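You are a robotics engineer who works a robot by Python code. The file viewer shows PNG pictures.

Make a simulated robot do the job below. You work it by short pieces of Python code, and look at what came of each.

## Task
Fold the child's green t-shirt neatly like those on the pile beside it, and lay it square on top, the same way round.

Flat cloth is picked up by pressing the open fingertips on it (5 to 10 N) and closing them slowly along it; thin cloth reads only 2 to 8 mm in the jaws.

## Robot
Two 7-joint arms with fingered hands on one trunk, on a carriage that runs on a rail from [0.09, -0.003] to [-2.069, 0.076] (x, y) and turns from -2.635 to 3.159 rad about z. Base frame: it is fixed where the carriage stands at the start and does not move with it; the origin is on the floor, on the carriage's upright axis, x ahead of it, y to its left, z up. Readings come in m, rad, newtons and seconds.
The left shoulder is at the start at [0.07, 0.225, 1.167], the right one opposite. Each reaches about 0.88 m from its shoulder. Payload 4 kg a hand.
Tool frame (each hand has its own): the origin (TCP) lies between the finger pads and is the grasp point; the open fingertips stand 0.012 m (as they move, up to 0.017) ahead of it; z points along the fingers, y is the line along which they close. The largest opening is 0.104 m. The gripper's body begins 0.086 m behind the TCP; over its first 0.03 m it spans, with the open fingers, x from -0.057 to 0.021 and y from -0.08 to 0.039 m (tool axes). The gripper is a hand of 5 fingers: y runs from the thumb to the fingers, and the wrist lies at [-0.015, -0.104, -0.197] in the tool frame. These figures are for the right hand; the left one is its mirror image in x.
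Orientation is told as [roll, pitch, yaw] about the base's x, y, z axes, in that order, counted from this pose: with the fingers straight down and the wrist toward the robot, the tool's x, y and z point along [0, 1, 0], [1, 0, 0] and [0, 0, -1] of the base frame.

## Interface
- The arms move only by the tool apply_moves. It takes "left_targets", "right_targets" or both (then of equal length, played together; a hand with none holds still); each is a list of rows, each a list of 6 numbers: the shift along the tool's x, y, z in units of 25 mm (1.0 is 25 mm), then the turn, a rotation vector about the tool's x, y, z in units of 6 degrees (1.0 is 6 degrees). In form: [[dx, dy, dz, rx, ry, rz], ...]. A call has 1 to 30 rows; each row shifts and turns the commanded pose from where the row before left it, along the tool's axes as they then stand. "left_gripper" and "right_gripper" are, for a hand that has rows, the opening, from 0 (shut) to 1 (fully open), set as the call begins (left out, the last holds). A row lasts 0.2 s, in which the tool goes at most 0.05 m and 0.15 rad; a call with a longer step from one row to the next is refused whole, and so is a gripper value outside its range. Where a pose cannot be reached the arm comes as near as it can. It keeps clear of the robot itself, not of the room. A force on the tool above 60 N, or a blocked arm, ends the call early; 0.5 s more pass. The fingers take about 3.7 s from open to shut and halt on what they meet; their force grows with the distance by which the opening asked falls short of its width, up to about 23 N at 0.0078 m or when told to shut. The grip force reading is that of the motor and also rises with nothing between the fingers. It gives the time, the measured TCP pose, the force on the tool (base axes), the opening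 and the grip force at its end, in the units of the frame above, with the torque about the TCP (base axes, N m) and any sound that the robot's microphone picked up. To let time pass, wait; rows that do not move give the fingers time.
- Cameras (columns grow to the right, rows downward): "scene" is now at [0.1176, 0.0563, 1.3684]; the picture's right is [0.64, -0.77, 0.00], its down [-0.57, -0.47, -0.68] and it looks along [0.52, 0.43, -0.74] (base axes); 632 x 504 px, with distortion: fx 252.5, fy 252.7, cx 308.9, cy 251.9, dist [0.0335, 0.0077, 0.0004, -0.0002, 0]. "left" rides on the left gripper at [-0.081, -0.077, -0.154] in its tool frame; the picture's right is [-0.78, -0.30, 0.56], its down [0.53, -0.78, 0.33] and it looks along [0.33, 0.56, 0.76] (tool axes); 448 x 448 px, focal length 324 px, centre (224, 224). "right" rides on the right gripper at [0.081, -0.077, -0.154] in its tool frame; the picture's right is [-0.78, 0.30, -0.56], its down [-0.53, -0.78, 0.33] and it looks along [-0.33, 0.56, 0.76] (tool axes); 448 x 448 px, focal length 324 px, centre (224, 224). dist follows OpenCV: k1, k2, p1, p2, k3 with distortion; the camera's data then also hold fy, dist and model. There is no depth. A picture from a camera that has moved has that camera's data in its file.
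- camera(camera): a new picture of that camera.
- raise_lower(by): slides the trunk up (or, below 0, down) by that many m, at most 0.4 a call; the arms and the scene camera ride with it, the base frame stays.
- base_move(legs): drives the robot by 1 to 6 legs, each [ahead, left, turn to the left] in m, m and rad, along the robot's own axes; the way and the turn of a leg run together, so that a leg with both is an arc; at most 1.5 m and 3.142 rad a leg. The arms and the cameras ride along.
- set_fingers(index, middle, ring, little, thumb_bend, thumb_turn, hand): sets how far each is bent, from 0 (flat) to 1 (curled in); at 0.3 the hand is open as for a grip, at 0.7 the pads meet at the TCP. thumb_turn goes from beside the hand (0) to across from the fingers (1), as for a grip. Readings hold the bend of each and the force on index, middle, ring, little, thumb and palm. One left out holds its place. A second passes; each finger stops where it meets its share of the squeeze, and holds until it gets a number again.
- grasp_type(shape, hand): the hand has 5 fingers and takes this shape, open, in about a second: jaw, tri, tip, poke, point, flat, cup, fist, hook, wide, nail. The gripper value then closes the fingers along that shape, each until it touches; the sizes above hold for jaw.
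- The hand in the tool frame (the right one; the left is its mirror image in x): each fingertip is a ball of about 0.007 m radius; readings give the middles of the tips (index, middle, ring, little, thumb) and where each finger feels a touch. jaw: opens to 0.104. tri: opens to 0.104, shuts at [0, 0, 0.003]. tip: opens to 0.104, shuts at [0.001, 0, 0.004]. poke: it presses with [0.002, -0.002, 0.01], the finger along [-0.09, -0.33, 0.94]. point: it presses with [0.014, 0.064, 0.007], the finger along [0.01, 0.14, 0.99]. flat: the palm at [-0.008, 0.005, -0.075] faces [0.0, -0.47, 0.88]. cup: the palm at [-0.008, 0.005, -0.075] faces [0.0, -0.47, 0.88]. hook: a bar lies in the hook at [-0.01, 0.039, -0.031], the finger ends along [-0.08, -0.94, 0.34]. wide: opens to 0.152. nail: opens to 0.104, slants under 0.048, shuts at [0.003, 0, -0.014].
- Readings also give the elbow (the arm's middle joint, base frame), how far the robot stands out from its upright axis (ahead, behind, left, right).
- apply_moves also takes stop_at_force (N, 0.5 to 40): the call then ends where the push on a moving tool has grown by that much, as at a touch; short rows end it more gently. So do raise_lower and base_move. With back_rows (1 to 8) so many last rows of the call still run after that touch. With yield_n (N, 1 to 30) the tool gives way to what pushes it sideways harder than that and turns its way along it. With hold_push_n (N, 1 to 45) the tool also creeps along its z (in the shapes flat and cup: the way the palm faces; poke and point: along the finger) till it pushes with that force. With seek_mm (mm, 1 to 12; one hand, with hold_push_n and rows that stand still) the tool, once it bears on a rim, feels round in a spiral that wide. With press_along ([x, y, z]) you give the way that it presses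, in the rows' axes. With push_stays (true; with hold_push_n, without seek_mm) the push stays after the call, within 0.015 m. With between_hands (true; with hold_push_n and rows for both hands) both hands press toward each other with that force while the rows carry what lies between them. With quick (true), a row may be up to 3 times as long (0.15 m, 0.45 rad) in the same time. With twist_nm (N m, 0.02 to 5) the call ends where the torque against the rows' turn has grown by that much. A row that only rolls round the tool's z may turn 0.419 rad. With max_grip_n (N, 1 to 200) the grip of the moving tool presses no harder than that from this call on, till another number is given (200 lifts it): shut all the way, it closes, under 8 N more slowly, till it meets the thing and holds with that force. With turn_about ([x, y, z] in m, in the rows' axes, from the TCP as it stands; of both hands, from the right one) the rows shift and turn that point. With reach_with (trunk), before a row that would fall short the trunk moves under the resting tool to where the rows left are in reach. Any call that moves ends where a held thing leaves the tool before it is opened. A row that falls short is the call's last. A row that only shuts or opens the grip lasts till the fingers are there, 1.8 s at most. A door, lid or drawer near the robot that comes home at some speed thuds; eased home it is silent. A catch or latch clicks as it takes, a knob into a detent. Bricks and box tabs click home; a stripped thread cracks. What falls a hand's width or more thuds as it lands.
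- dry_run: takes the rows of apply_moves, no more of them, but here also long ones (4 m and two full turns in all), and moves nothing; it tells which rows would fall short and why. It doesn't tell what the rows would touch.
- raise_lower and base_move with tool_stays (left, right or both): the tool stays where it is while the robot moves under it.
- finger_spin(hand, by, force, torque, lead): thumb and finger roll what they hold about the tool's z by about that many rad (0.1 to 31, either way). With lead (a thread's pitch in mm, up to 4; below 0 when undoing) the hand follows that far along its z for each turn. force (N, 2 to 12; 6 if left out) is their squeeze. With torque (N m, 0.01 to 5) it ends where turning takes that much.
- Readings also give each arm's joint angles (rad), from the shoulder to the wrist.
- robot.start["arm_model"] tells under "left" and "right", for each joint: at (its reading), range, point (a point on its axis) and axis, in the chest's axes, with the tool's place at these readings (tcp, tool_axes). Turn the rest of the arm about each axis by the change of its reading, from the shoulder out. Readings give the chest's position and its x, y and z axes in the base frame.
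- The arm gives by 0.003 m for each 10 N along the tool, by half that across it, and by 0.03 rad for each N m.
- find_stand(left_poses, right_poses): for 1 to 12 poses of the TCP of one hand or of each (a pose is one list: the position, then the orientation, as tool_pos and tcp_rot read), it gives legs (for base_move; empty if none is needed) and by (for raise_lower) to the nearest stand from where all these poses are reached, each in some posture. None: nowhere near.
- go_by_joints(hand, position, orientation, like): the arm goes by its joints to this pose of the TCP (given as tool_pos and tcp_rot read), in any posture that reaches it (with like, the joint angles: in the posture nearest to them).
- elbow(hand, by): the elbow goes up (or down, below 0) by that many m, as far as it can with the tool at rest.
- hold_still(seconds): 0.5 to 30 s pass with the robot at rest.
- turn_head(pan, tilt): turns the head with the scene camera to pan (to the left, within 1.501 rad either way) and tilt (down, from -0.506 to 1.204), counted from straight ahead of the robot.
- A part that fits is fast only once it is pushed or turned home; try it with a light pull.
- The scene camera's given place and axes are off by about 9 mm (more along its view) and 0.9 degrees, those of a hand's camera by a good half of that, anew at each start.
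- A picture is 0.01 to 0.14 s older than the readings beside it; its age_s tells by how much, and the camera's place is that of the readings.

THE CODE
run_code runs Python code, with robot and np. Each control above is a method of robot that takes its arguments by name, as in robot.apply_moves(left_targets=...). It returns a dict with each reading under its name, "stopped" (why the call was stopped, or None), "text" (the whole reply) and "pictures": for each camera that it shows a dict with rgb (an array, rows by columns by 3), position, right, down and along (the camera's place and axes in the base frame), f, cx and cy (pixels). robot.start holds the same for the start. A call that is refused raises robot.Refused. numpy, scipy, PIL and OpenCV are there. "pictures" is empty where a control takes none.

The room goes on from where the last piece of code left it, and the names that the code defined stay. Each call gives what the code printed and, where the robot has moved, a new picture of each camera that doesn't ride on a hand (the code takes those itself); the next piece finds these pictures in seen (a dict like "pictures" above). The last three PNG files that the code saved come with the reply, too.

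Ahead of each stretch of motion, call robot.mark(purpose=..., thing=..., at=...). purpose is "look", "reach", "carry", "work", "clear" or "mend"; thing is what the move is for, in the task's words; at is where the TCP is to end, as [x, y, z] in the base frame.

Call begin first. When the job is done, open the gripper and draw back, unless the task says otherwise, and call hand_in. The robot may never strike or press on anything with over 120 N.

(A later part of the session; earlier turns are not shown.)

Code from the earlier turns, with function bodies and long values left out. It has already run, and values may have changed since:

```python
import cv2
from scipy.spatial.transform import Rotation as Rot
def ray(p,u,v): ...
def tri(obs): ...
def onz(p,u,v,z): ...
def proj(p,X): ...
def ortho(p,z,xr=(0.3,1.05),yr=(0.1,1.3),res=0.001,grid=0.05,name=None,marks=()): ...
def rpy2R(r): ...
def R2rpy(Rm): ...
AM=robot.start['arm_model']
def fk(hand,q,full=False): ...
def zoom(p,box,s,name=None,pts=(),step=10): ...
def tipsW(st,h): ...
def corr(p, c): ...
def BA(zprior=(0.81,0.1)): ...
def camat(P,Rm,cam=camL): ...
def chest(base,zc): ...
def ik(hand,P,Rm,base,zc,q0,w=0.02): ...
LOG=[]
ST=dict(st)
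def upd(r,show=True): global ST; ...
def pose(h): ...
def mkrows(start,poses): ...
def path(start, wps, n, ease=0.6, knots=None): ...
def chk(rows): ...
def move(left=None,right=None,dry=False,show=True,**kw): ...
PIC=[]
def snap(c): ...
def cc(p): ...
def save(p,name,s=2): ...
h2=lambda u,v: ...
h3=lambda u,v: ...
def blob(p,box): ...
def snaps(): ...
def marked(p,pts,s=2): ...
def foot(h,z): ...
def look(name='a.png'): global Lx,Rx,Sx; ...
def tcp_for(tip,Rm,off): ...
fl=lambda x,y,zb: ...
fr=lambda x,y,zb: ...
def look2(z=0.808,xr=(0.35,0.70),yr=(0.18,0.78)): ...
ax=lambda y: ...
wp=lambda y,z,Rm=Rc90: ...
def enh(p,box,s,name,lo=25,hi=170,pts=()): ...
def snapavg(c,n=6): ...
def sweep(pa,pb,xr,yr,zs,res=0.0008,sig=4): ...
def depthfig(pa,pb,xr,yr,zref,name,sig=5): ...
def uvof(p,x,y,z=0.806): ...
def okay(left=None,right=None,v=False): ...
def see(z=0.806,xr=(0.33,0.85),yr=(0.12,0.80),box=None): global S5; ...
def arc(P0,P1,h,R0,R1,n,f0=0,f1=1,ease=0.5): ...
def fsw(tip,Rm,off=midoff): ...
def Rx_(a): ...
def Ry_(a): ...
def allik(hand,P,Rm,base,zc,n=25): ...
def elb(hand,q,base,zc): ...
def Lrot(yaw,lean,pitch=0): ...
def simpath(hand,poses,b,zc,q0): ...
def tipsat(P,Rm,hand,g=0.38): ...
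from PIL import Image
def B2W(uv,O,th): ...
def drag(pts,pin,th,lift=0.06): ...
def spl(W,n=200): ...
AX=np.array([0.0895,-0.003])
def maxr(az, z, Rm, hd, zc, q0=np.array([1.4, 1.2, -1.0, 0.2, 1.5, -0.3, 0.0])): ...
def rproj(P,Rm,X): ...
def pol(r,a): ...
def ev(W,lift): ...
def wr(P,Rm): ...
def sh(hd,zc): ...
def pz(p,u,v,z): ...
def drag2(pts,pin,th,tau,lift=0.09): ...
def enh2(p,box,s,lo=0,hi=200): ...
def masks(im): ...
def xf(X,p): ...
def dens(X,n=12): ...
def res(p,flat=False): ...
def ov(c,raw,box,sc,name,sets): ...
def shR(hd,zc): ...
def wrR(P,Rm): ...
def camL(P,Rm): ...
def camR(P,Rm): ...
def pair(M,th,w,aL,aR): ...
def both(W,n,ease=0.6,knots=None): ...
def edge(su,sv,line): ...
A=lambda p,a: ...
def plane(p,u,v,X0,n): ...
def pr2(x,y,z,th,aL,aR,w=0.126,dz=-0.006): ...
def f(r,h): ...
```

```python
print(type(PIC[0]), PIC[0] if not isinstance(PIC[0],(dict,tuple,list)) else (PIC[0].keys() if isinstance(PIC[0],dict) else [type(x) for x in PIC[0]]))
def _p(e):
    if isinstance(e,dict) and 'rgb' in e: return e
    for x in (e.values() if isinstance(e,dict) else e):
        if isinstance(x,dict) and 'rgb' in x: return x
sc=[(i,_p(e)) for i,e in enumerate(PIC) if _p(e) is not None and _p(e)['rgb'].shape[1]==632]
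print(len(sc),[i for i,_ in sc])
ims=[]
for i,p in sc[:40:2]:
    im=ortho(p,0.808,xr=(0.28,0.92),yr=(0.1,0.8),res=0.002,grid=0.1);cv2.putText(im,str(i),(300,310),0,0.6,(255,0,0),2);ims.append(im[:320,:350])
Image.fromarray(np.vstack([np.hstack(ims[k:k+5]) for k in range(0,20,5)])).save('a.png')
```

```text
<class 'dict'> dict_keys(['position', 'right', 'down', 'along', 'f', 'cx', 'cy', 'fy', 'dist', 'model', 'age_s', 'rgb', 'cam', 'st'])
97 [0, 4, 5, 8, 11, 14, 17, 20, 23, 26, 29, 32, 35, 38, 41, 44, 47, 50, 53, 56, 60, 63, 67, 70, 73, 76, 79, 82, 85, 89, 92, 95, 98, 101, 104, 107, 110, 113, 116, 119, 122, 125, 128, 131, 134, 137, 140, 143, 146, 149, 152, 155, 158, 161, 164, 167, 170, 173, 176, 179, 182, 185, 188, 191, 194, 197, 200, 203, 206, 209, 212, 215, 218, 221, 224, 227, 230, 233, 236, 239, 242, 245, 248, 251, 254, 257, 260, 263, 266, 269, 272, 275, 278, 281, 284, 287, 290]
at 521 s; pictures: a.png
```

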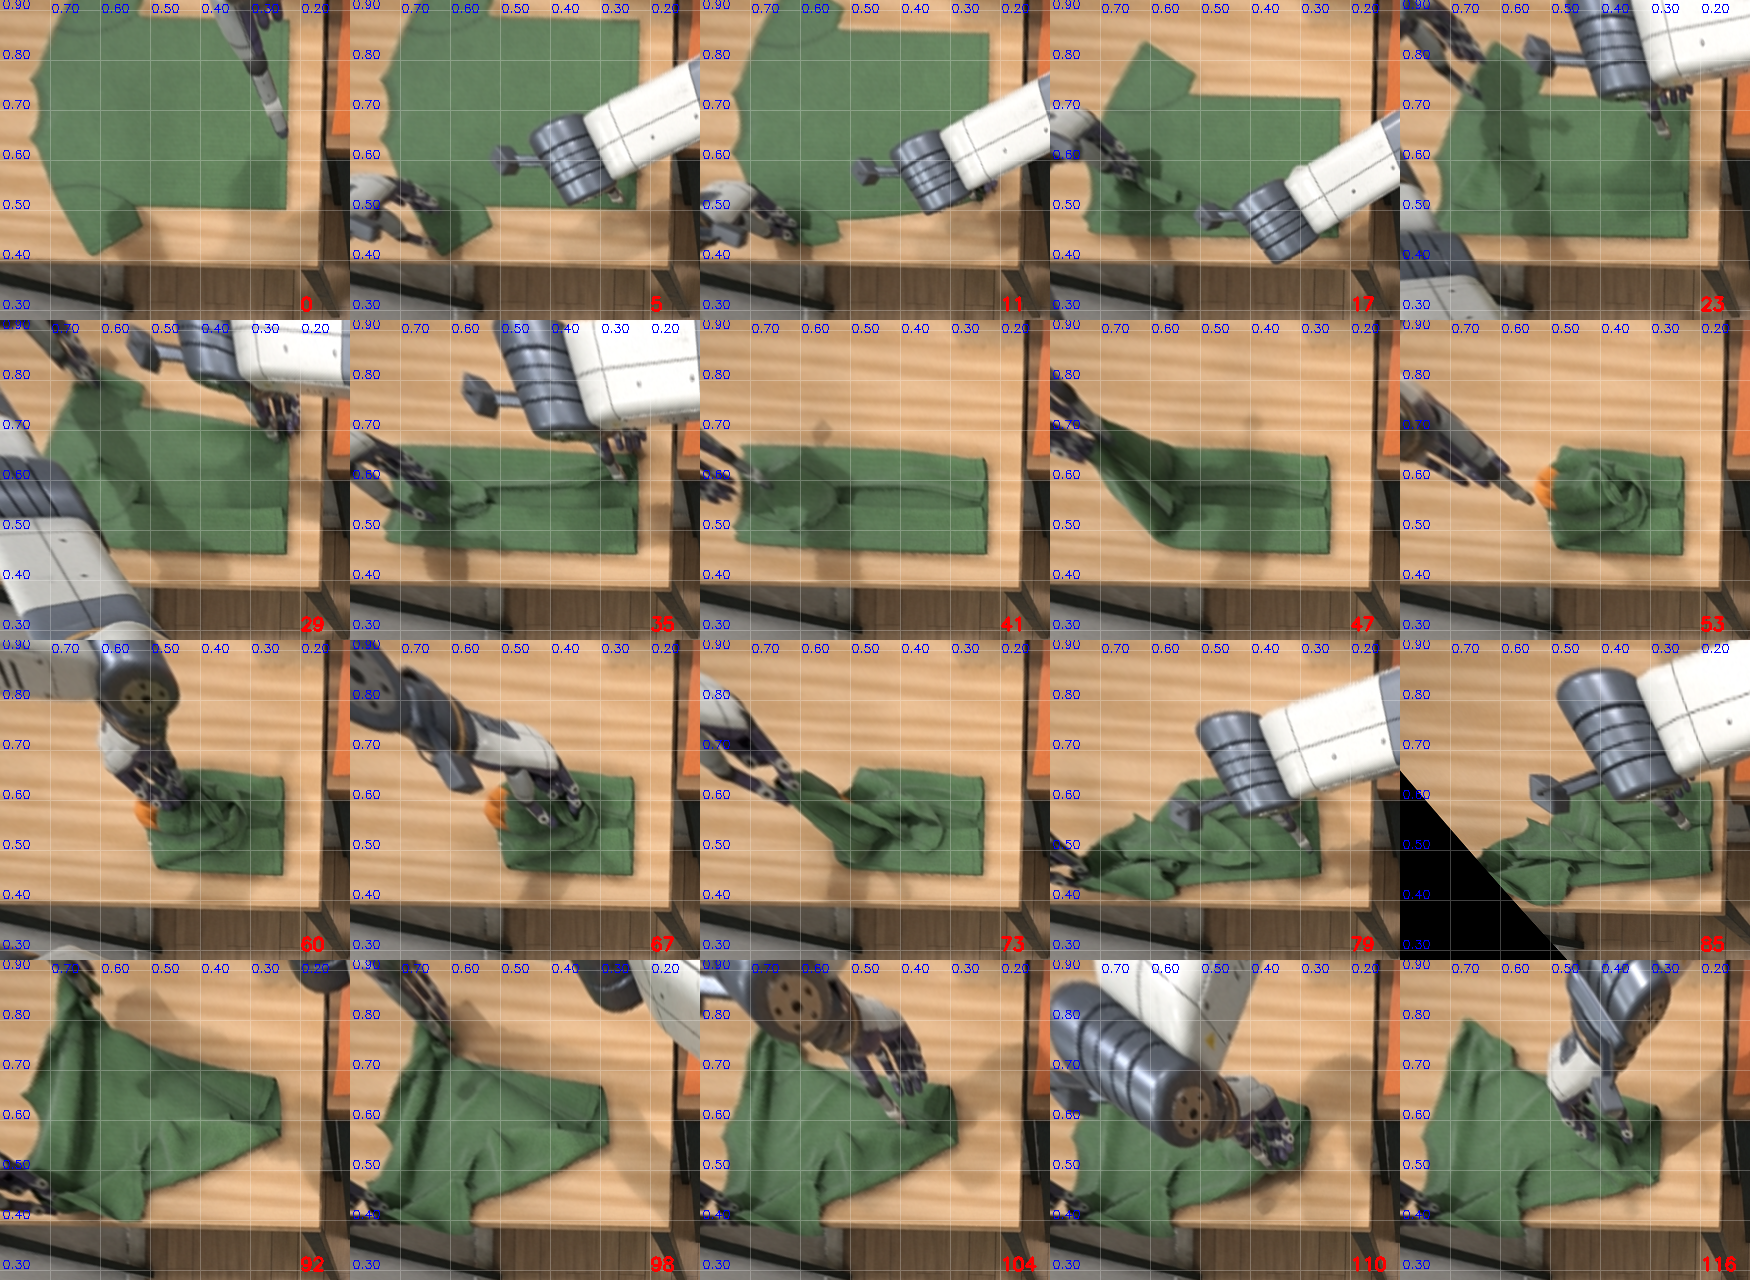

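```python
print(ST['trunk travel left (down, up)'],ST['stands out'])
b=(0.0899,-0.003,0.587)
qL=ST['left_joint angles'];qR=ST['right_joint angles']
print(AM['left']['range'],AM['right']['range'])
def simp(hand,wps,b,zc,q0,n=12,start=None):
    ps=path(start or pose(hand),wps,n,0.0)
    o=simpath(hand,ps,b,zc,q0)
    print(hand,'err',round(max(x[1] for x in o),4),round(max(x[2] for x in o),3),'q',np.round(o[-1][0],2),'elb zmin',round(min(x[3][2] for x in o),3),'elb',np.round(o[-1][3],2))
    return o[-1][0],ps[-1]
q1,p1=simp('left',[A((0.68,0.40,0.82),(-45,0,0))],b,1.062,qL)
q2,p2=simp('right',[A((0.635,0.205,0.82),(0,0,0))],b,1.062,qR)
enh(Sx,(290,220,440,330),8,'b.png',lo=25,hi=190)
```

```text
[-0.558, 0.382] [0.57, 2.01, 1.49, 0.41]
[[-1.15192, 2.96706], [-0.40143, 2.56563], [-2.56563, 2.56563], [0.03491, 2.51327], [-2.86234, 2.86234], [-2.00713, 2.00713], [-3.00197, 3.00197]] [[-1.15192, 2.96706], [-0.40143, 2.56563], [-2.56563, 2.56563], [0.03491, 2.51327], [-2.86234, 2.86234], [-2.00713, 2.00713], [-3.00197, 3.00197]]
left err 0.0 0.0 q [ 1.7  -0.04 -2.55  0.5   0.04  1.04  1.82] elb zmin 1.052 elb [0.32 0.39 1.09]
right err 0.0 0.0 q [ 1.22  0.52 -1.28  1.85  0.65 -1.88  1.67] elb zmin 0.928 elb [ 0.6  -0.12  0.96]
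at 521 s; pictures: b.png
```

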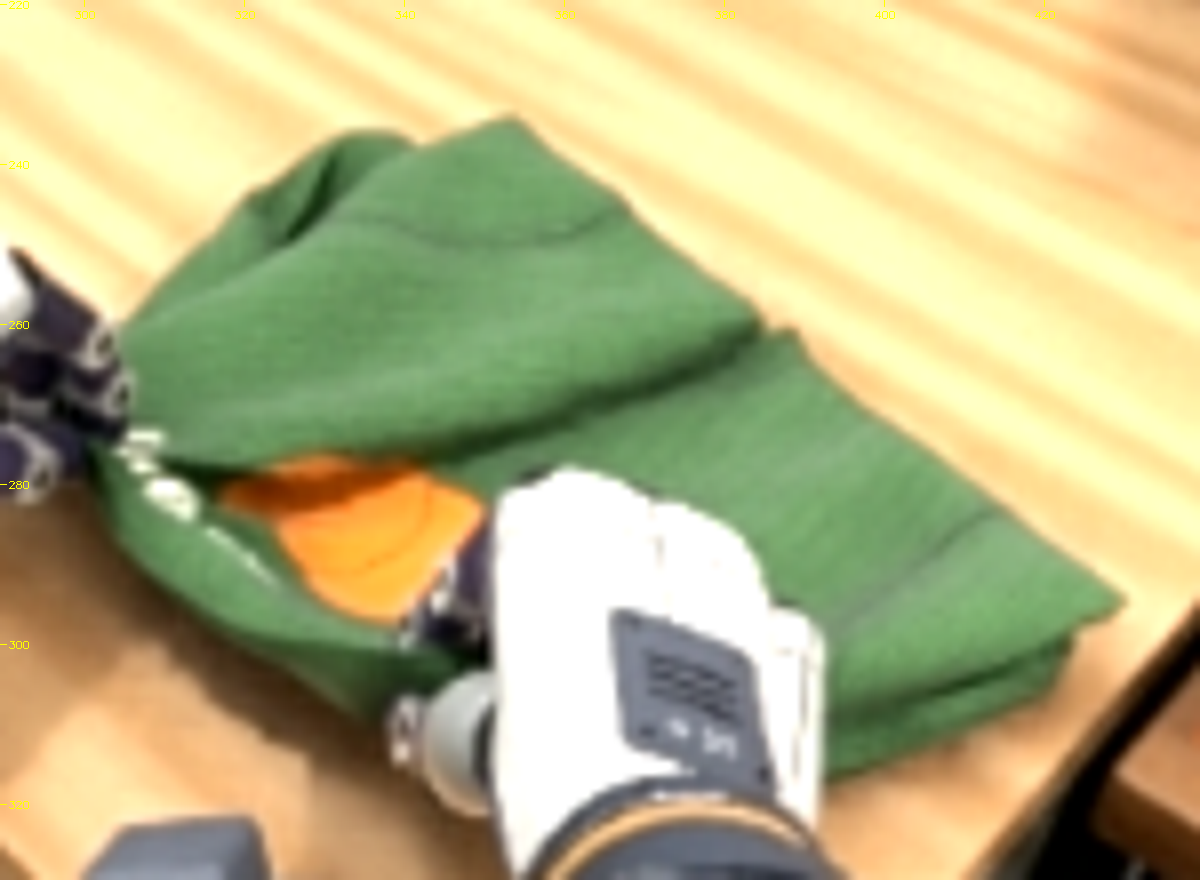

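```python
PL,RL=pose('left');PR,RR=pose('right')
dl=[(PL+[0,0,-0.006*k/3],RL) for k in (1,2,3)]+[(PL+[0,0,-0.006],RL)]*3
dr=[(PR+[0,0,-0.004*k/3],RR) for k in (1,2,3)]+[(PR+[0,0,-0.004],RR)]*3
pl=dl+path(dl[-1],[A((0.462,0.408,0.875),(4,-5,-26)),A((0.56,0.41,0.895),(-18,0,-14)),A((0.66,0.405,0.875),(-38,0,-5))],18,0.6)
pr=dr+path(dr[-1],[A((0.472,0.272,0.878),(33,18,-25)),A((0.55,0.235,0.897),(18,10,-14)),A((0.62,0.208,0.875),(0,3,-5))],18,0.6)
print(okay(pl,pr,True), min(np.linalg.norm(camL(*a)-camR(*b)) for a,b in zip(pl,pr)), chk(mkrows(pose('left'),pl)),chk(mkrows(pose('right'),pr)))
```

```text
ok
True 0.08344223360473854 (np.float64(0.0198), np.float64(0.071)) (np.float64(0.0209), np.float64(0.06))
at 521 s; pictures: scene
```

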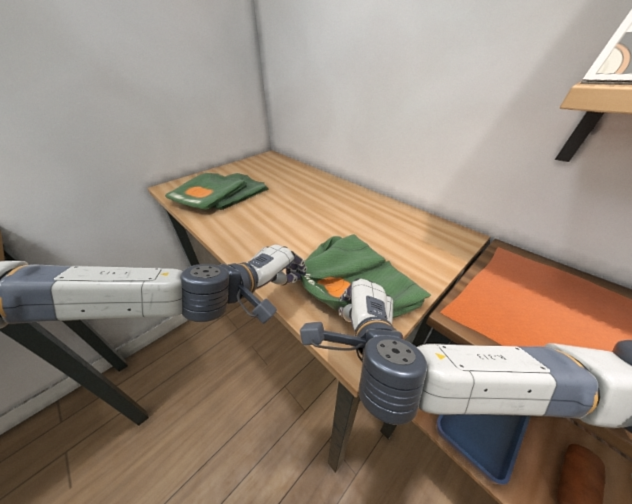

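```python
robot.mark(purpose='mend',thing='green t-shirt, its shoulders',at=[0.66,0.405,0.875])
move(pl,pr,left_gripper=0.42,right_gripper=0.42)
look()
enh(Sx,(280,200,450,340),7,'b.png',lo=25,hi=190)
```

```text
t 526.2 stopped: None base [0.0899, -0.0027, 0.587] chest [0.0896, -0.0032, 1.0623]
  left [0.6602, 0.4049, 0.8745] [0.0, -0.089, -0.665] F [0.2, 0.3, -0.1] w 0.0442 g 0.0 ff [0.0, 0.1, 0.0, 0.0, 0.0, 0.1] q [1.648, 0.298, -1.758, 0.897, 2.265, -0.944, -0.859]
  right [0.62, 0.2072, 0.8752] [0.054, -0.084, -0.009] F [-1.2, 0.0, 0.5] w 0.0445 g 0.1 ff [0.1, 0.1, 0.0, 0.1, 0.1, 0.1] q [1.435, 0.534, -1.414, 1.948, 0.77, -1.899, 1.838]
  >> left joints allow a turn about the tool's z of: [0.349, -2.618]
  >> right joints allow a turn about the tool's z of: [1.222, -4.538]
at 526 s; pictures: scene, a.png, b.png
```

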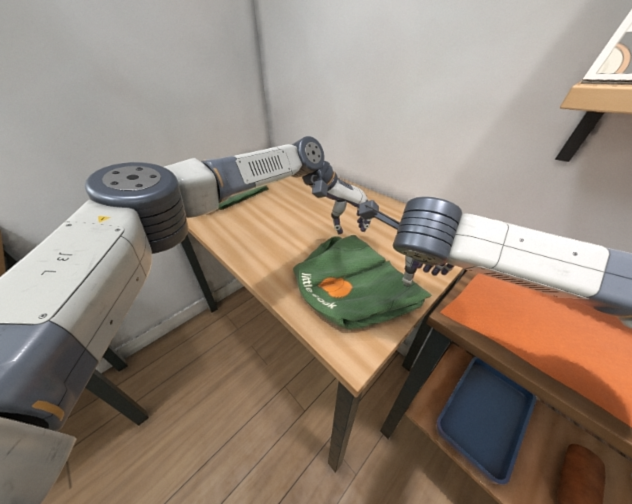

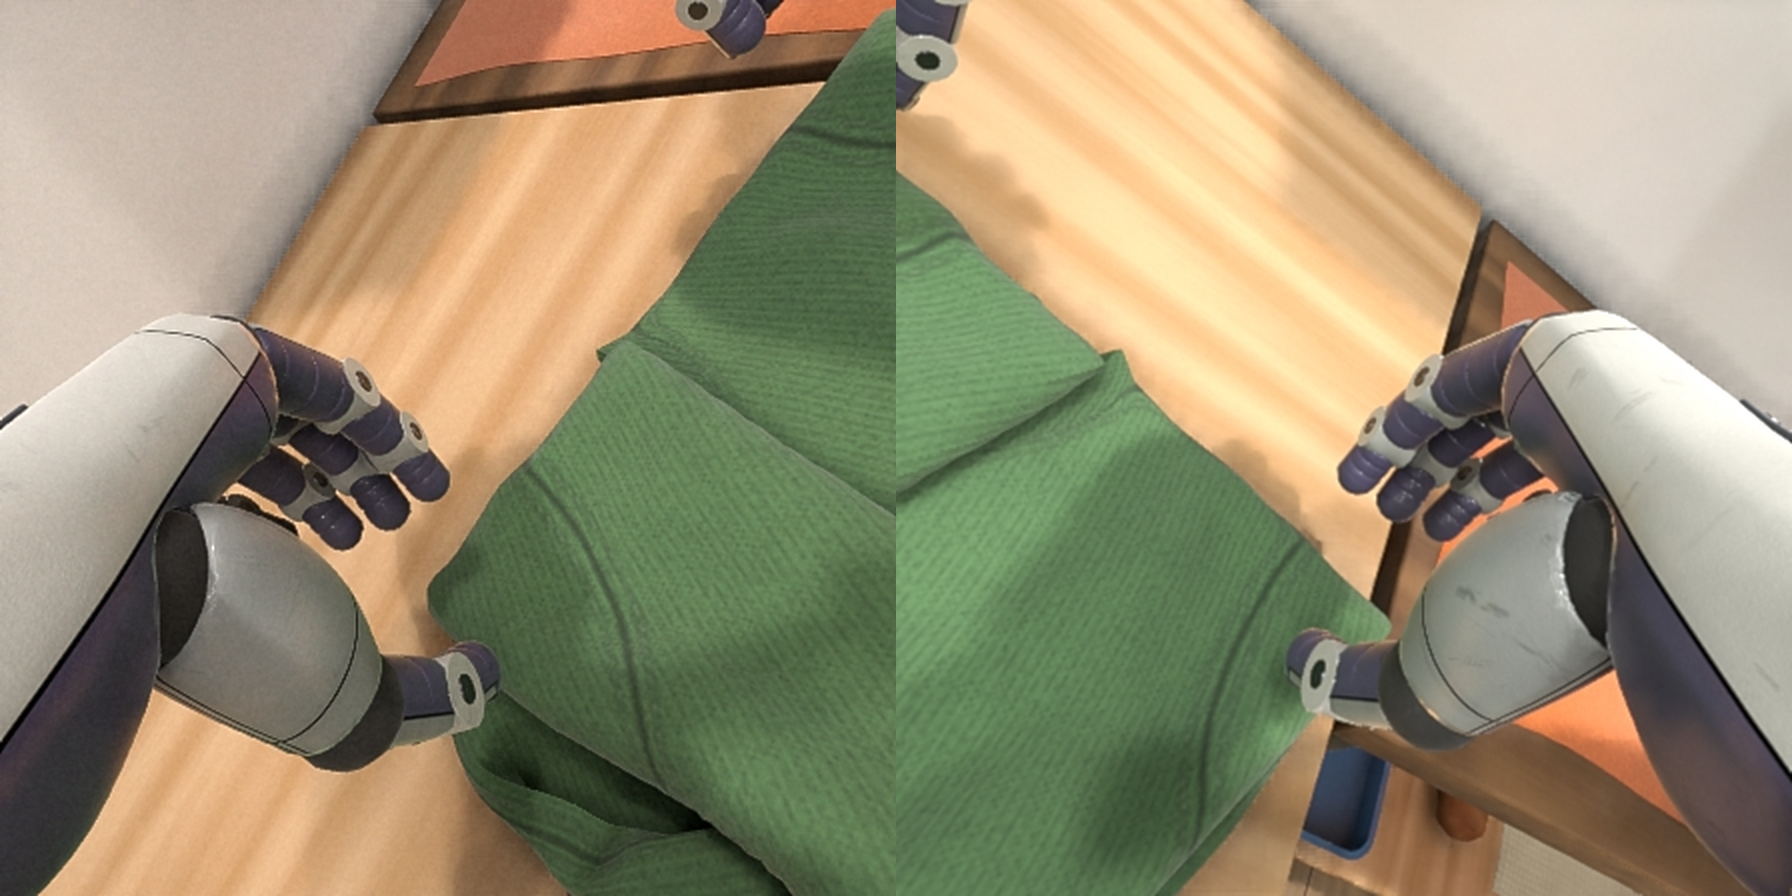

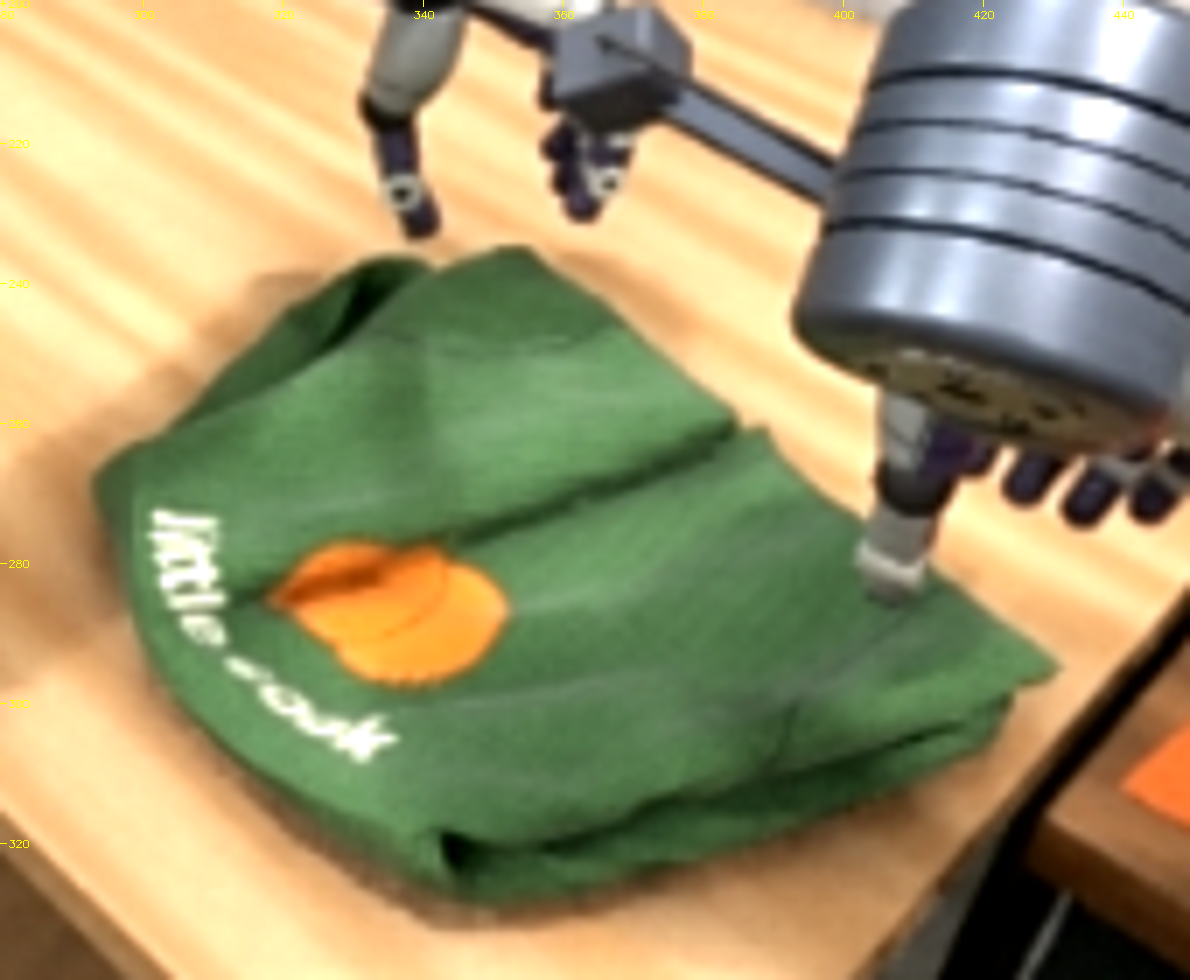

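```python
def t2(l,r): 
    return tri([(Lx,l[0]/2,l[1]/2),(Rx,(r[0]-896)/2,r[1]/2)])
try:
    for n,l,r in [('Fseam',(528,467),(963,235)),('Nseam',(793,127),(1303,540)),('neckN',(597,350),(1122,350)),('pleat',(622,342),(1100,362)),('Ncorner',(890,10),(1390,627))]:
        print(n,t2(l,r))
except Exception as e: print(e)
a=ortho(Lx,0.82,xr=(0.55,0.76),yr=(0.14,0.5),res=0.0004,grid=0.02);b_=ortho(Rx,0.82,xr=(0.55,0.76),yr=(0.14,0.5),res=0.0004,grid=0.02)
Image.fromarray(np.vstack([a,b_])).save('a.png')
```

```text
Fseam (array([0.6924, 0.3585, 0.8218]), [np.float64(0.0009321561019114862), np.float64(0.0009321561019113826)])
Nseam (array([0.6529, 0.2015, 0.8225]), [np.float64(0.0009191435082904666), np.float64(0.0009191435082903366)])
neckN (array([0.7024, 0.2954, 0.8012]), [np.float64(0.00018144420479464666), np.float64(0.00018144420479459912)])
pleat (array([0.6801, 0.2982, 0.8182]), [np.float64(0.0003423318933207321), np.float64(0.00034233189332074336)])
Ncorner (array([0.634 , 0.1601, 0.8304]), [np.float64(0.000885101750674658), np.float64(0.0008851017506747432)])
at 526 s; pictures: a.png
```

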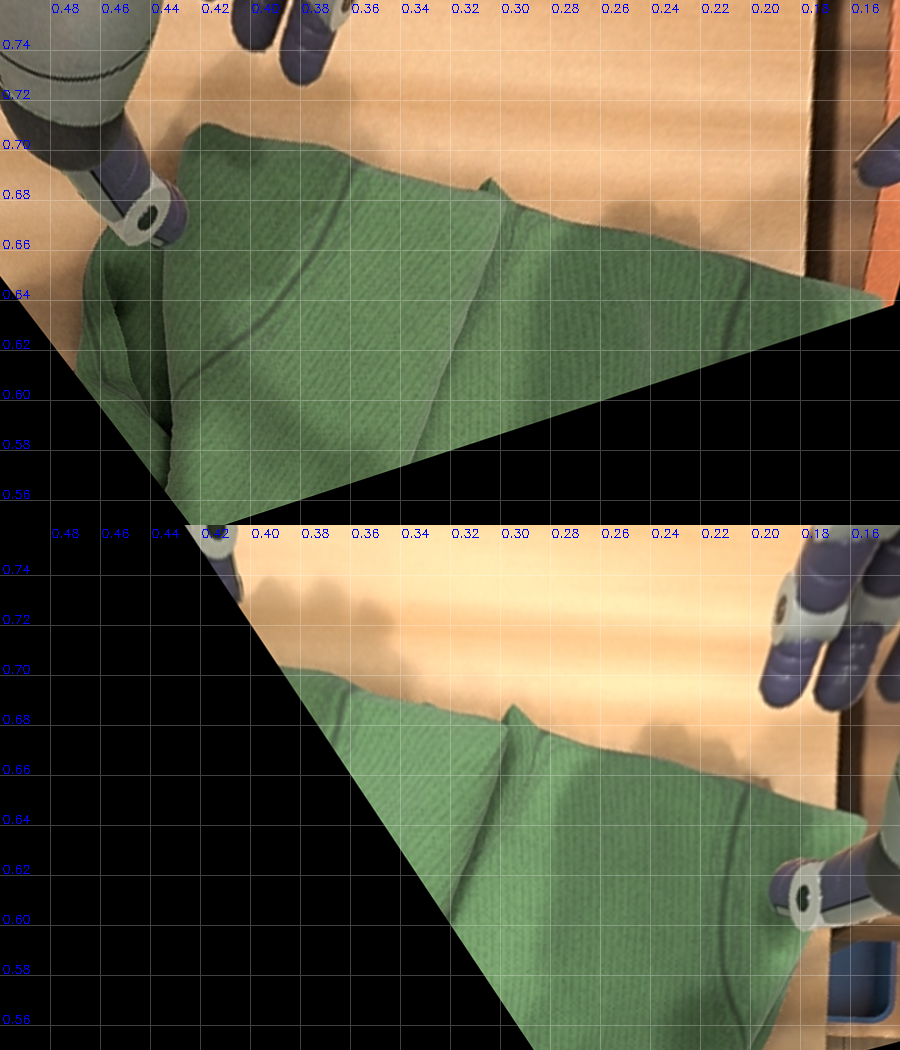

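```python
tl=A((0.686,0.375,0.821),(-27,0,1));tr=A((0.639,0.201,0.821),(-10,0,1))
pl=path(pose('left'),[A((0.683,0.379,0.85),(-29,0,0)),tl],9,0.6);pr=path(pose('right'),[A((0.637,0.202,0.85),(-8,0,0)),tr],9,0.6)
if okay(pl,pr,True):
    robot.mark(purpose='reach',thing='green t-shirt, its shoulders',at=[0.686,0.375,0.815])
    move(pl,pr,left_gripper=0.35,right_gripper=0.35)
    look()
```

```text
ok
t 528.4 stopped: None base [0.0899, -0.0027, 0.587] chest [0.0896, -0.0033, 1.061]
  left [0.6863, 0.3753, 0.8207] [0.002, 0.023, -0.468] F [-0.1, 0.1, 0.4] w 0.0386 g 0.1 ff [0.0, 0.0, 0.1, 0.1, 0.0, 0.0] q [1.637, 0.154, -1.902, 0.848, 2.147, -0.815, -0.543]
  right [0.6387, 0.2012, 0.8213] [0.0, 0.014, -0.174] F [-0.9, 0.1, 1.2] w 0.0361 g 0.0 ff [0.0, 0.0, 0.1, 0.0, 0.0, 0.0] q [1.499, 0.51, -1.604, 1.787, 0.922, -1.796, 1.986]
  >> left joints allow a turn about the tool's z of: [0.349, -1.92]
  >> right joints allow a turn about the tool's z of: [1.571, -4.538]
at 529 s; pictures: scene, a.png
```

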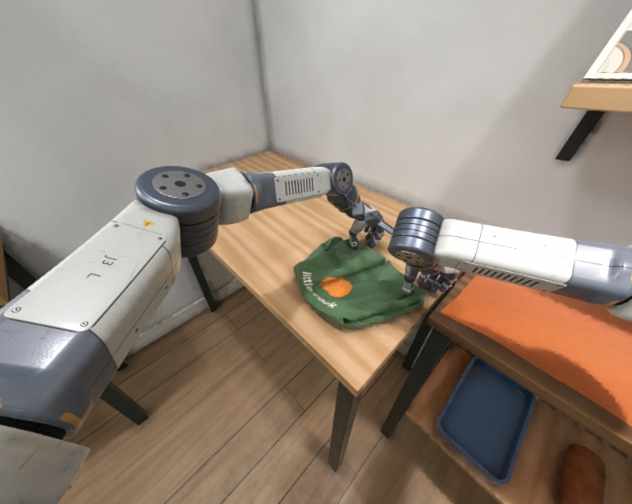

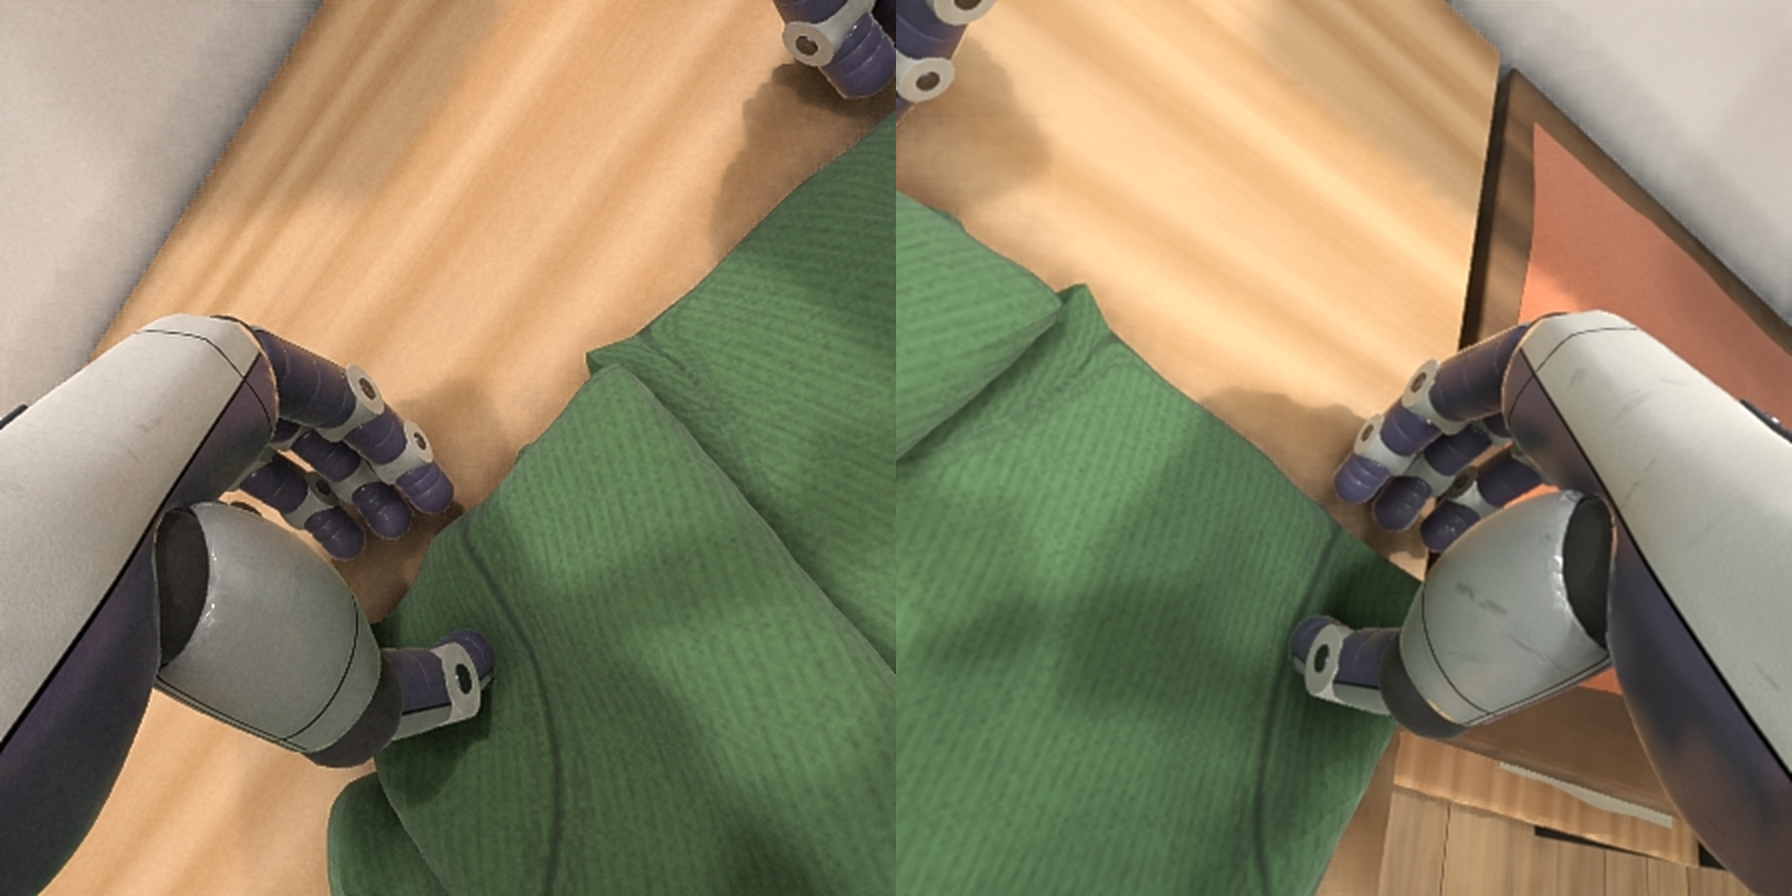

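```python
Z=[[0,0,0,0,0,0]]
robot.mark(purpose='reach',thing='green t-shirt, its shoulders',at=[0.686,0.375,0.813])
r=robot.apply_moves(left_targets=Z*6,right_targets=Z*6,hold_push_n=6);LOG.append(r);upd(r)
```

```text
t 530.1 stopped: None base [0.0899, -0.0027, 0.587] chest [0.0888, -0.0037, 1.0611]
  left [0.685, 0.3759, 0.8155] [0.003, 0.023, -0.468] F [-0.1, 0.9, 4.5] w 0.0387 g 0.0 ff [0.0, 0.0, 0.0, 0.0, 0.0, 0.1] q [1.627, 0.154, -1.901, 0.848, 2.14, -0.808, -0.545]
  right [0.6381, 0.2011, 0.8166] [0.002, 0.014, -0.173] F [-0.7, -0.2, 3.9] w 0.0369 g 0.0 ff [0.1, 0.1, 0.0, 0.0, 0.0, 0.0] q [1.489, 0.51, -1.607, 1.785, 0.913, -1.787, 1.99]
  >> left joints allow a turn about the tool's z of: [0.349, -1.92]
  >> right joints allow a turn about the tool's z of: [1.222, -4.538]
at 530 s; pictures: scene
```

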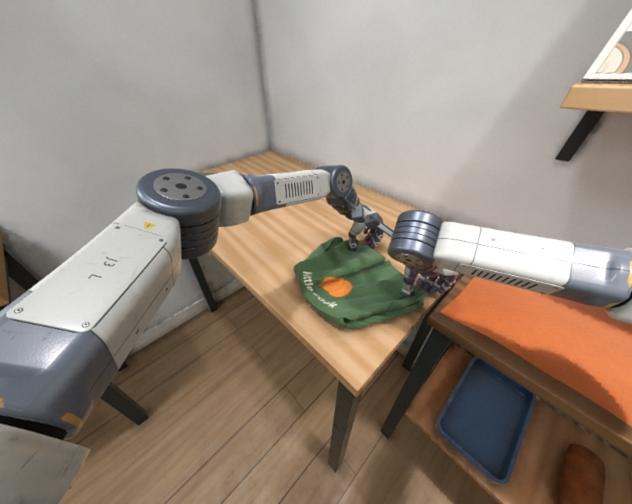

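```python
def tiprows(h,dp,n):
    P,Rm=pose(h);R2=Rm@Rot.from_rotvec([np.radians(dp),0,0]).as_matrix()
    return mkrows((P,Rm),path((P,Rm),[(P,R2)],n,0.0))
# sign check: which way lowers the fingers (+y tool)
P,Rm=pose('left');R2=Rm@Rot.from_rotvec([np.radians(2),0,0]).as_matrix();print((R2-Rm)@np.array([0,0.025,0]))
r=robot.apply_moves(left_targets=tiprows('left',2,2)+Z,right_targets=tiprows('right',3,2)+Z,hold_push_n=6.5);LOG.append(r);upd(r)
r=robot.apply_moves(left_targets=Z*10,right_targets=Z*10,hold_push_n=6.5,left_gripper=0,right_gripper=0);LOG.append(r);upd(r)
look()
```

```text
[-0.      0.     -0.0009]
t 531.3 stopped: None base [0.0899, -0.0027, 0.587] chest [0.0888, -0.0038, 1.061]
  left [0.6851, 0.3761, 0.815] [0.002, 0.059, -0.466] F [0.5, 1.1, 5.2] w 0.0367 g 0.1 ff [0.0, 0.0, 0.0, 0.1, 0.0, 0.0] q [1.628, 0.126, -1.906, 0.803, 2.138, -0.852, -0.546]
  right [0.6389, 0.2008, 0.8149] [0.002, 0.063, -0.171] F [-0.4, -0.5, 3.4] w 0.0384 g 0.1 ff [0.0, 0.0, 0.1, 0.1, 0.0, 0.1] q [1.482, 0.522, -1.585, 1.766, 0.949, -1.765, 1.96]
  >> left joints allow a turn about the tool's z of: [0.349, -1.745]
  >> right joints allow a turn about the tool's z of: [1.396, -4.363]
t 535.5 stopped: None base [0.0899, -0.0027, 0.587] chest [0.0881, -0.0038, 1.061]
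  left [0.685, 0.3761, 0.8151] [0.003, 0.056, -0.466] F [-0.3, 1.5, 7.0] w 0.0 g 23.1 ff [0.0, 0.0, 0.0, 0.0, 0.0, 0.1] q [1.625, 0.126, -1.902, 0.803, 2.135, -0.85, -0.545]
  right [0.6373, 0.2023, 0.8154] [0.003, 0.063, -0.171] F [-2.2, 0.8, 6.5] w 0.0 g 23.2 ff [0.1, 0.0, 0.1, 0.1, 0.1, 0.0] q [1.48, 0.52, -1.583, 1.766, 0.948, -1.765, 1.962]
  >> left joints allow a turn about the tool's z of: [0.349, -1.745]
  >> right joints allow a turn about the tool's z of: [1.396, -4.363]
at 536 s; pictures: scene, a.png
```

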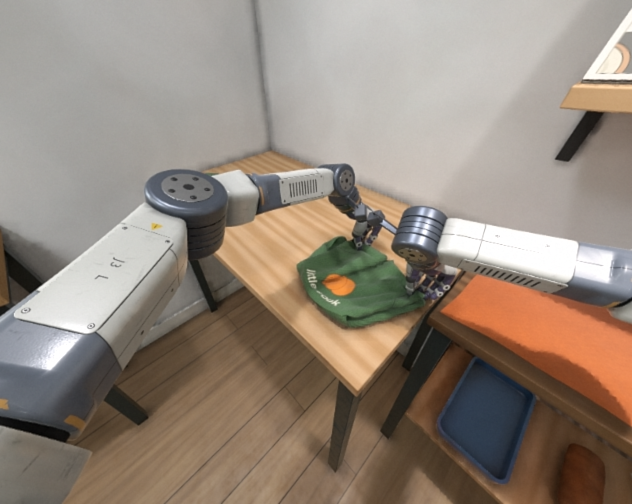

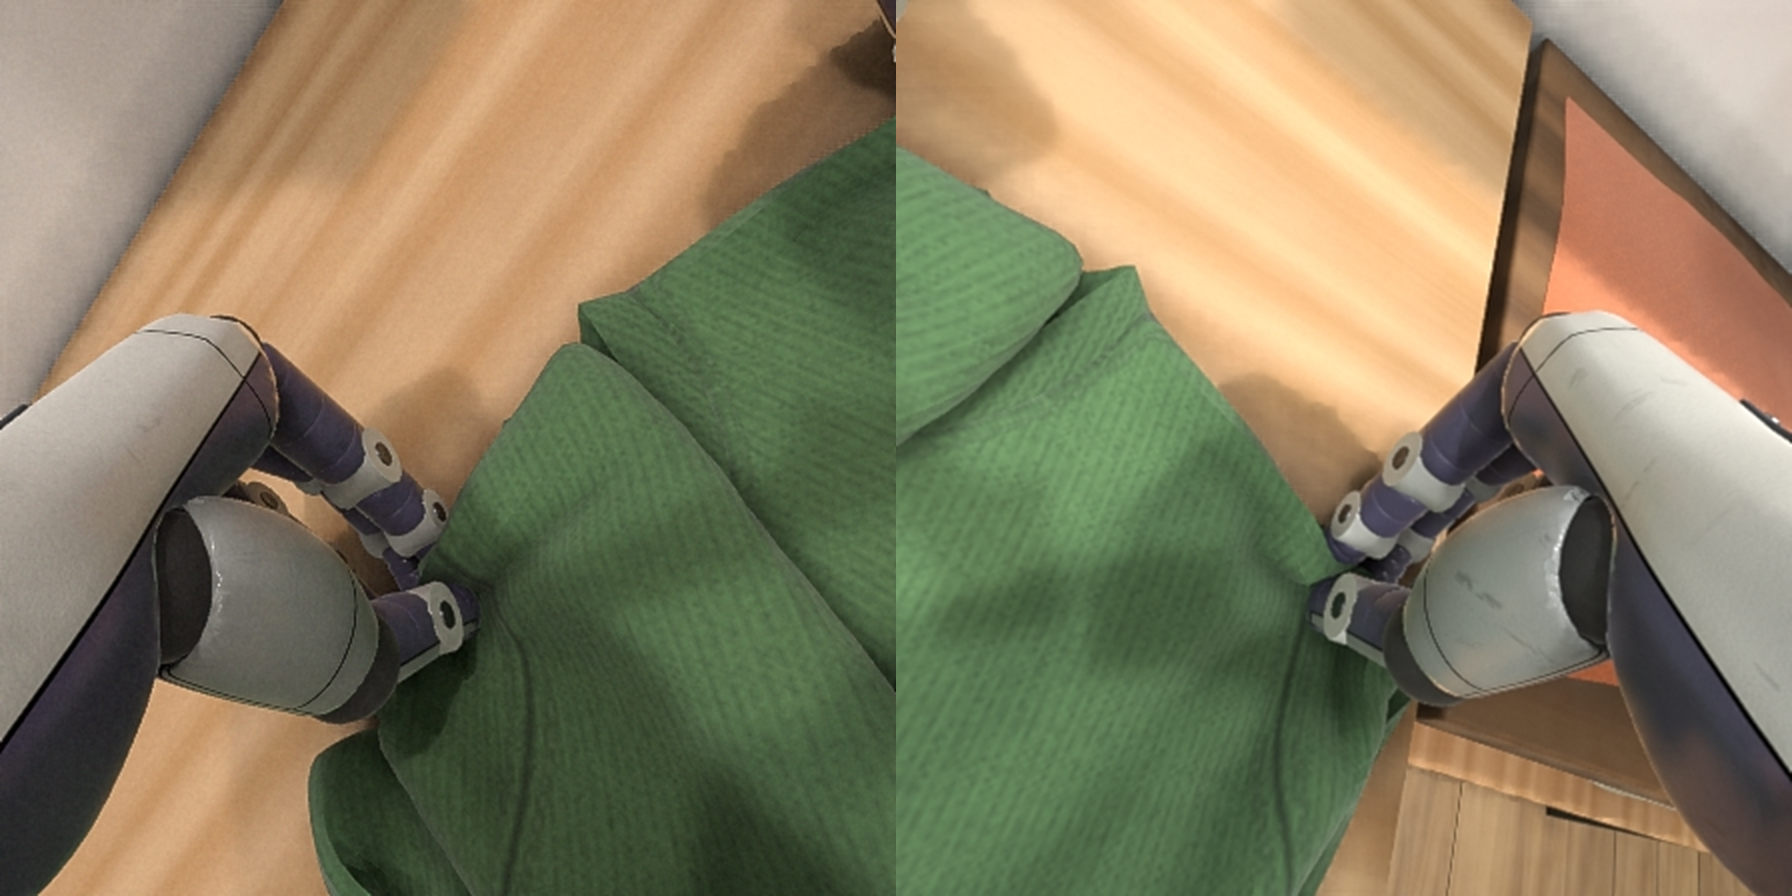

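```python
def rotb(ps,da):
    Rz=Rot.from_euler('z',da).as_matrix();c=np.r_[AX,0]
    return (c+Rz@(ps[0]-c),Rz@ps[1])
qL=ST['left_joint angles'];qR=ST['right_joint angles']
def sim2(W,b,zc,qL,qR,sL,sR,n=16):
    qL,eL=simp('left',[w[0] for w in W],b,zc,qL,n,sL);qR,eR=simp('right',[w[1] for w in W],b,zc,qR,n,sR)
    return qL,qR,eL,eR
for hd,dzc,ztop in [(1.0,0.2,1.30),(0.92,0.2,1.30),(1.0,0.12,1.30)]:
    print('---',hd,dzc)
    W1=[pair((0.66,0.305,0.90),-12,0.23,(-25,0,-8),(-5,0,-8)),pair((0.68,0.33,ztop-dzc),15,0.30,(-22,0,-35),(20,0,-35))]
    a,b_,eL,eR=sim2(W1,(0.0899,-0.003,0.587),1.062,qL,qR,pose('left'),pose('right'))
    eL=rotb((eL[0]+[0,0,dzc],eL[1]),hd-0.587);eR=rotb((eR[0]+[0,0,dzc],eR[1]),hd-0.587);print(np.round(eL[0],3),np.round(eR[0],3))
    B=(0.0899,-0.003,hd);zc=1.062+dzc
    for W in ([pair((0.56,0.67,1.29),88,0.305,(15,0,-40),(62,0,-55))],[pair((0.56,0.50,1.15),90,0.305,(5,0,-25),(70,0,-30))],[pair((0.56,0.33,0.98),90,0.305,(-10,0,-10),(72,0,-10))],[pair((0.56,0.22,0.835),90,0.305,(-15,0,0),(75,0,0))]):
        a,b_,eL,eR=sim2(W,B,zc,a,b_,eL,eR,8)
```

```text
--- 1.0 0.2
left err 0.0 0.0 q [ 1.8   0.63 -1.53  1.17  2.33 -0.69 -0.68] elb zmin 1.081 elb [0.15 0.53 1.13]
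right err 0.0 0.0 q [ 1.92  0.79 -1.55  1.99  0.67 -1.52  1.41] elb zmin 1.044 elb [ 0.6  -0.21  1.15]
[0.403 0.656 1.3  ] [0.59  0.422 1.3  ]
left err 0.0 0.0 q [ 1.91  0.68 -1.79  1.34  2.15 -0.3  -0.34] elb zmin 1.327 elb [-0.09  0.51  1.35]
right err 0.0 0.0 q [ 1.66  0.39 -1.56  0.9   0.13 -0.43  1.44] elb zmin 1.29 elb [0.58 0.15 1.29]
left err 0.0 0.0 q [ 2.28  0.44 -2.46  1.83  2.15  0.1   0.  ] elb zmin 1.357 elb [-0.04  0.46  1.45]
right err 0.0 0.0 q [ 1.85  0.84 -1.98  1.48  0.83 -0.41  1.05] elb zmin 1.293 elb [0.65 0.   1.32]
left err 0.0 0.0 q [ 2.11  0.01 -2.55  1.96  2.63  0.31 -0.45] elb zmin 1.424 elb [0.11 0.42 1.42]
right err 0.0 0.0 q [ 1.85  1.12 -2.27  1.71  1.05 -0.38  0.75] elb zmin 1.295 elb [ 0.66 -0.09  1.3 ]
left err 0.0043 0.113 q [ 1.73 -0.22 -2.55  1.76  2.84  0.33 -0.76] elb zmin 1.297 elb [0.19 0.41 1.3 ]
right err 0.0 0.0 q [ 1.64  1.17 -2.41  1.63  1.01 -0.18  0.65] elb zmin 1.257 elb [ 0.65 -0.11  1.26]
--- 0.92 0.2
left err 0.0 0.0 q [ 1.8   0.63 -1.53  1.17  2.33 -0.69 -0.68] elb zmin 1.081 elb [0.15 0.53 1.13]
right err 0.0 0.0 q [ 1.92  0.79 -1.55  1.99  0.67 -1.52  1.41] elb zmin 1.044 elb [ 0.6  -0.21  1.15]
[0.455 0.629 1.3  ] [0.623 0.38  1.3  ]
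left err 0.0 0.0 q [ 1.97  0.81 -1.86  1.43  2.08 -0.28 -0.25] elb zmin 1.327 elb [-0.09  0.51  1.35]
right err 0.0 0.0 q [ 1.66  0.22 -1.56  0.74  0.15 -0.35  1.43] elb zmin 1.291 elb [0.56 0.15 1.29]
left err 0.0 0.001 q [ 2.34  0.53 -2.55  1.9   2.34  0.12 -0.19] elb zmin 1.361 elb [-0.04  0.47  1.46]
right err 0.0 0.0 q [ 1.86  0.69 -2.02  1.39  0.87 -0.36  1.07] elb zmin 1.294 elb [0.63 0.   1.33]
left err 0.0 0.0 q [ 2.1   0.13 -2.55  2.03  2.82  0.33 -0.69] elb zmin 1.418 elb [0.11 0.45 1.42]
right err 0.0 0.0 q [ 1.89  0.94 -2.35  1.65  1.07 -0.3   0.82] elb zmin 1.314 elb [ 0.65 -0.08  1.31]
left err 0.0047 0.136 q [ 1.7  -0.1  -2.55  1.81  2.84  0.38 -0.81] elb zmin 1.289 elb [0.19 0.43 1.29]
right err 0.0 0.0 q [ 1.67  1.   -2.48  1.58  1.   -0.13  0.74] elb zmin 1.266 elb [ 0.65 -0.1   1.27]
--- 1.0 0.12
left err 0.0 0.0 q [ 1.92  0.55 -1.52  1.01  2.35 -0.82 -0.64] elb zmin 1.082 elb [0.17 0.51 1.17]
right err 0.0 0.0 q [ 2.02  0.73 -1.45  1.86  0.79 -1.55  1.26] elb zmin 1.047 elb [ 0.59 -0.2   1.18]
[0.403 0.656 1.3  ] [0.59  0.422 1.3  ]
left err 0.0 0.0 q [ 2.    0.63 -1.72  1.22  2.17 -0.47 -0.31] elb zmin 1.287 elb [-0.07  0.5   1.3 ]
right err 0.0 0.0 q [ 1.77  0.34 -1.52  0.79  0.47 -0.42  1.11] elb zmin 1.248 elb [0.57 0.15 1.25]
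left err 0.0 0.0 q [ 2.25  0.59 -2.16  1.78  1.91 -0.24  0.19] elb zmin 1.303 elb [-0.08  0.47  1.36]
right err 0.0 0.0 q [ 1.83  0.85 -1.71  1.44  1.11 -0.59  0.68] elb zmin 1.241 elb [ 0.65 -0.    1.24]
left err 0.0 0.0 q [ 2.37 -0.01 -2.55  2.01  2.24  0.23  0.1 ] elb zmin 1.365 elb [0.08 0.38 1.41]
right err 0.0 0.0 q [ 1.74  1.22 -1.86  1.76  1.27 -0.66  0.46] elb zmin 1.199 elb [ 0.65 -0.12  1.2 ]
left err 0.0019 0.023 q [ 2.1  -0.38 -2.54  1.92  2.84  0.34 -0.42] elb zmin 1.326 elb [0.2  0.34 1.33]
right err 0.0 0.0 q [ 1.55  1.36 -2.01  1.77  1.31 -0.49  0.25] elb zmin 1.172 elb [ 0.64 -0.17  1.17]
at 536 s; pictures: none, as the robot has not moved
```

```python
W=[pair((0.661,0.292,0.85),-14,0.19,(-26,0,0),(-9,0,0)),pair((0.665,0.31,0.95),-6,0.27,(-22,0,-14),(2,0,-14))]
pl,pr=both(W,12,0.5)
if okay(pl,pr,True):
    robot.mark(purpose='mend',thing='green t-shirt, lifted by its shoulders to spread it',at=list(np.round(W[-1][0][0],3)))
    move(pl,pr);look()
```

```text
step (np.float64(0.0165), np.float64(0.037)) (np.float64(0.0148), np.float64(0.045)) gap [0.181 0.191 0.216 0.252] cams 0.043
    ok
t 538.5 stopped: None base [0.0899, -0.0027, 0.587] chest [0.0897, -0.0032, 1.0623]
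  left [0.68, 0.4439, 0.9454] [-0.007, -0.246, -0.386] F [0.2, 0.0, -0.3] w 0.0 g 22.3 ff [0.0, 0.1, 0.1, 0.0, 0.0, 0.0] q [1.731, 0.391, -1.744, 0.977, 2.211, -0.766, -0.593]
  right [0.653, 0.1753, 0.9462] [-0.003, -0.239, 0.033] F [-0.9, 0.3, 0.1] w 0.0 g 23.3 ff [0.1, 0.1, 0.1, 0.0, 0.1, 0.1] q [1.775, 0.62, -1.646, 2.004, 0.892, -1.826, 1.822]
  >> left joints allow a turn about the tool's z of: [0.524, -2.269]
  >> right joints allow a turn about the tool's z of: [1.396, -4.538]
at 539 s; pictures: scene, a.png
```

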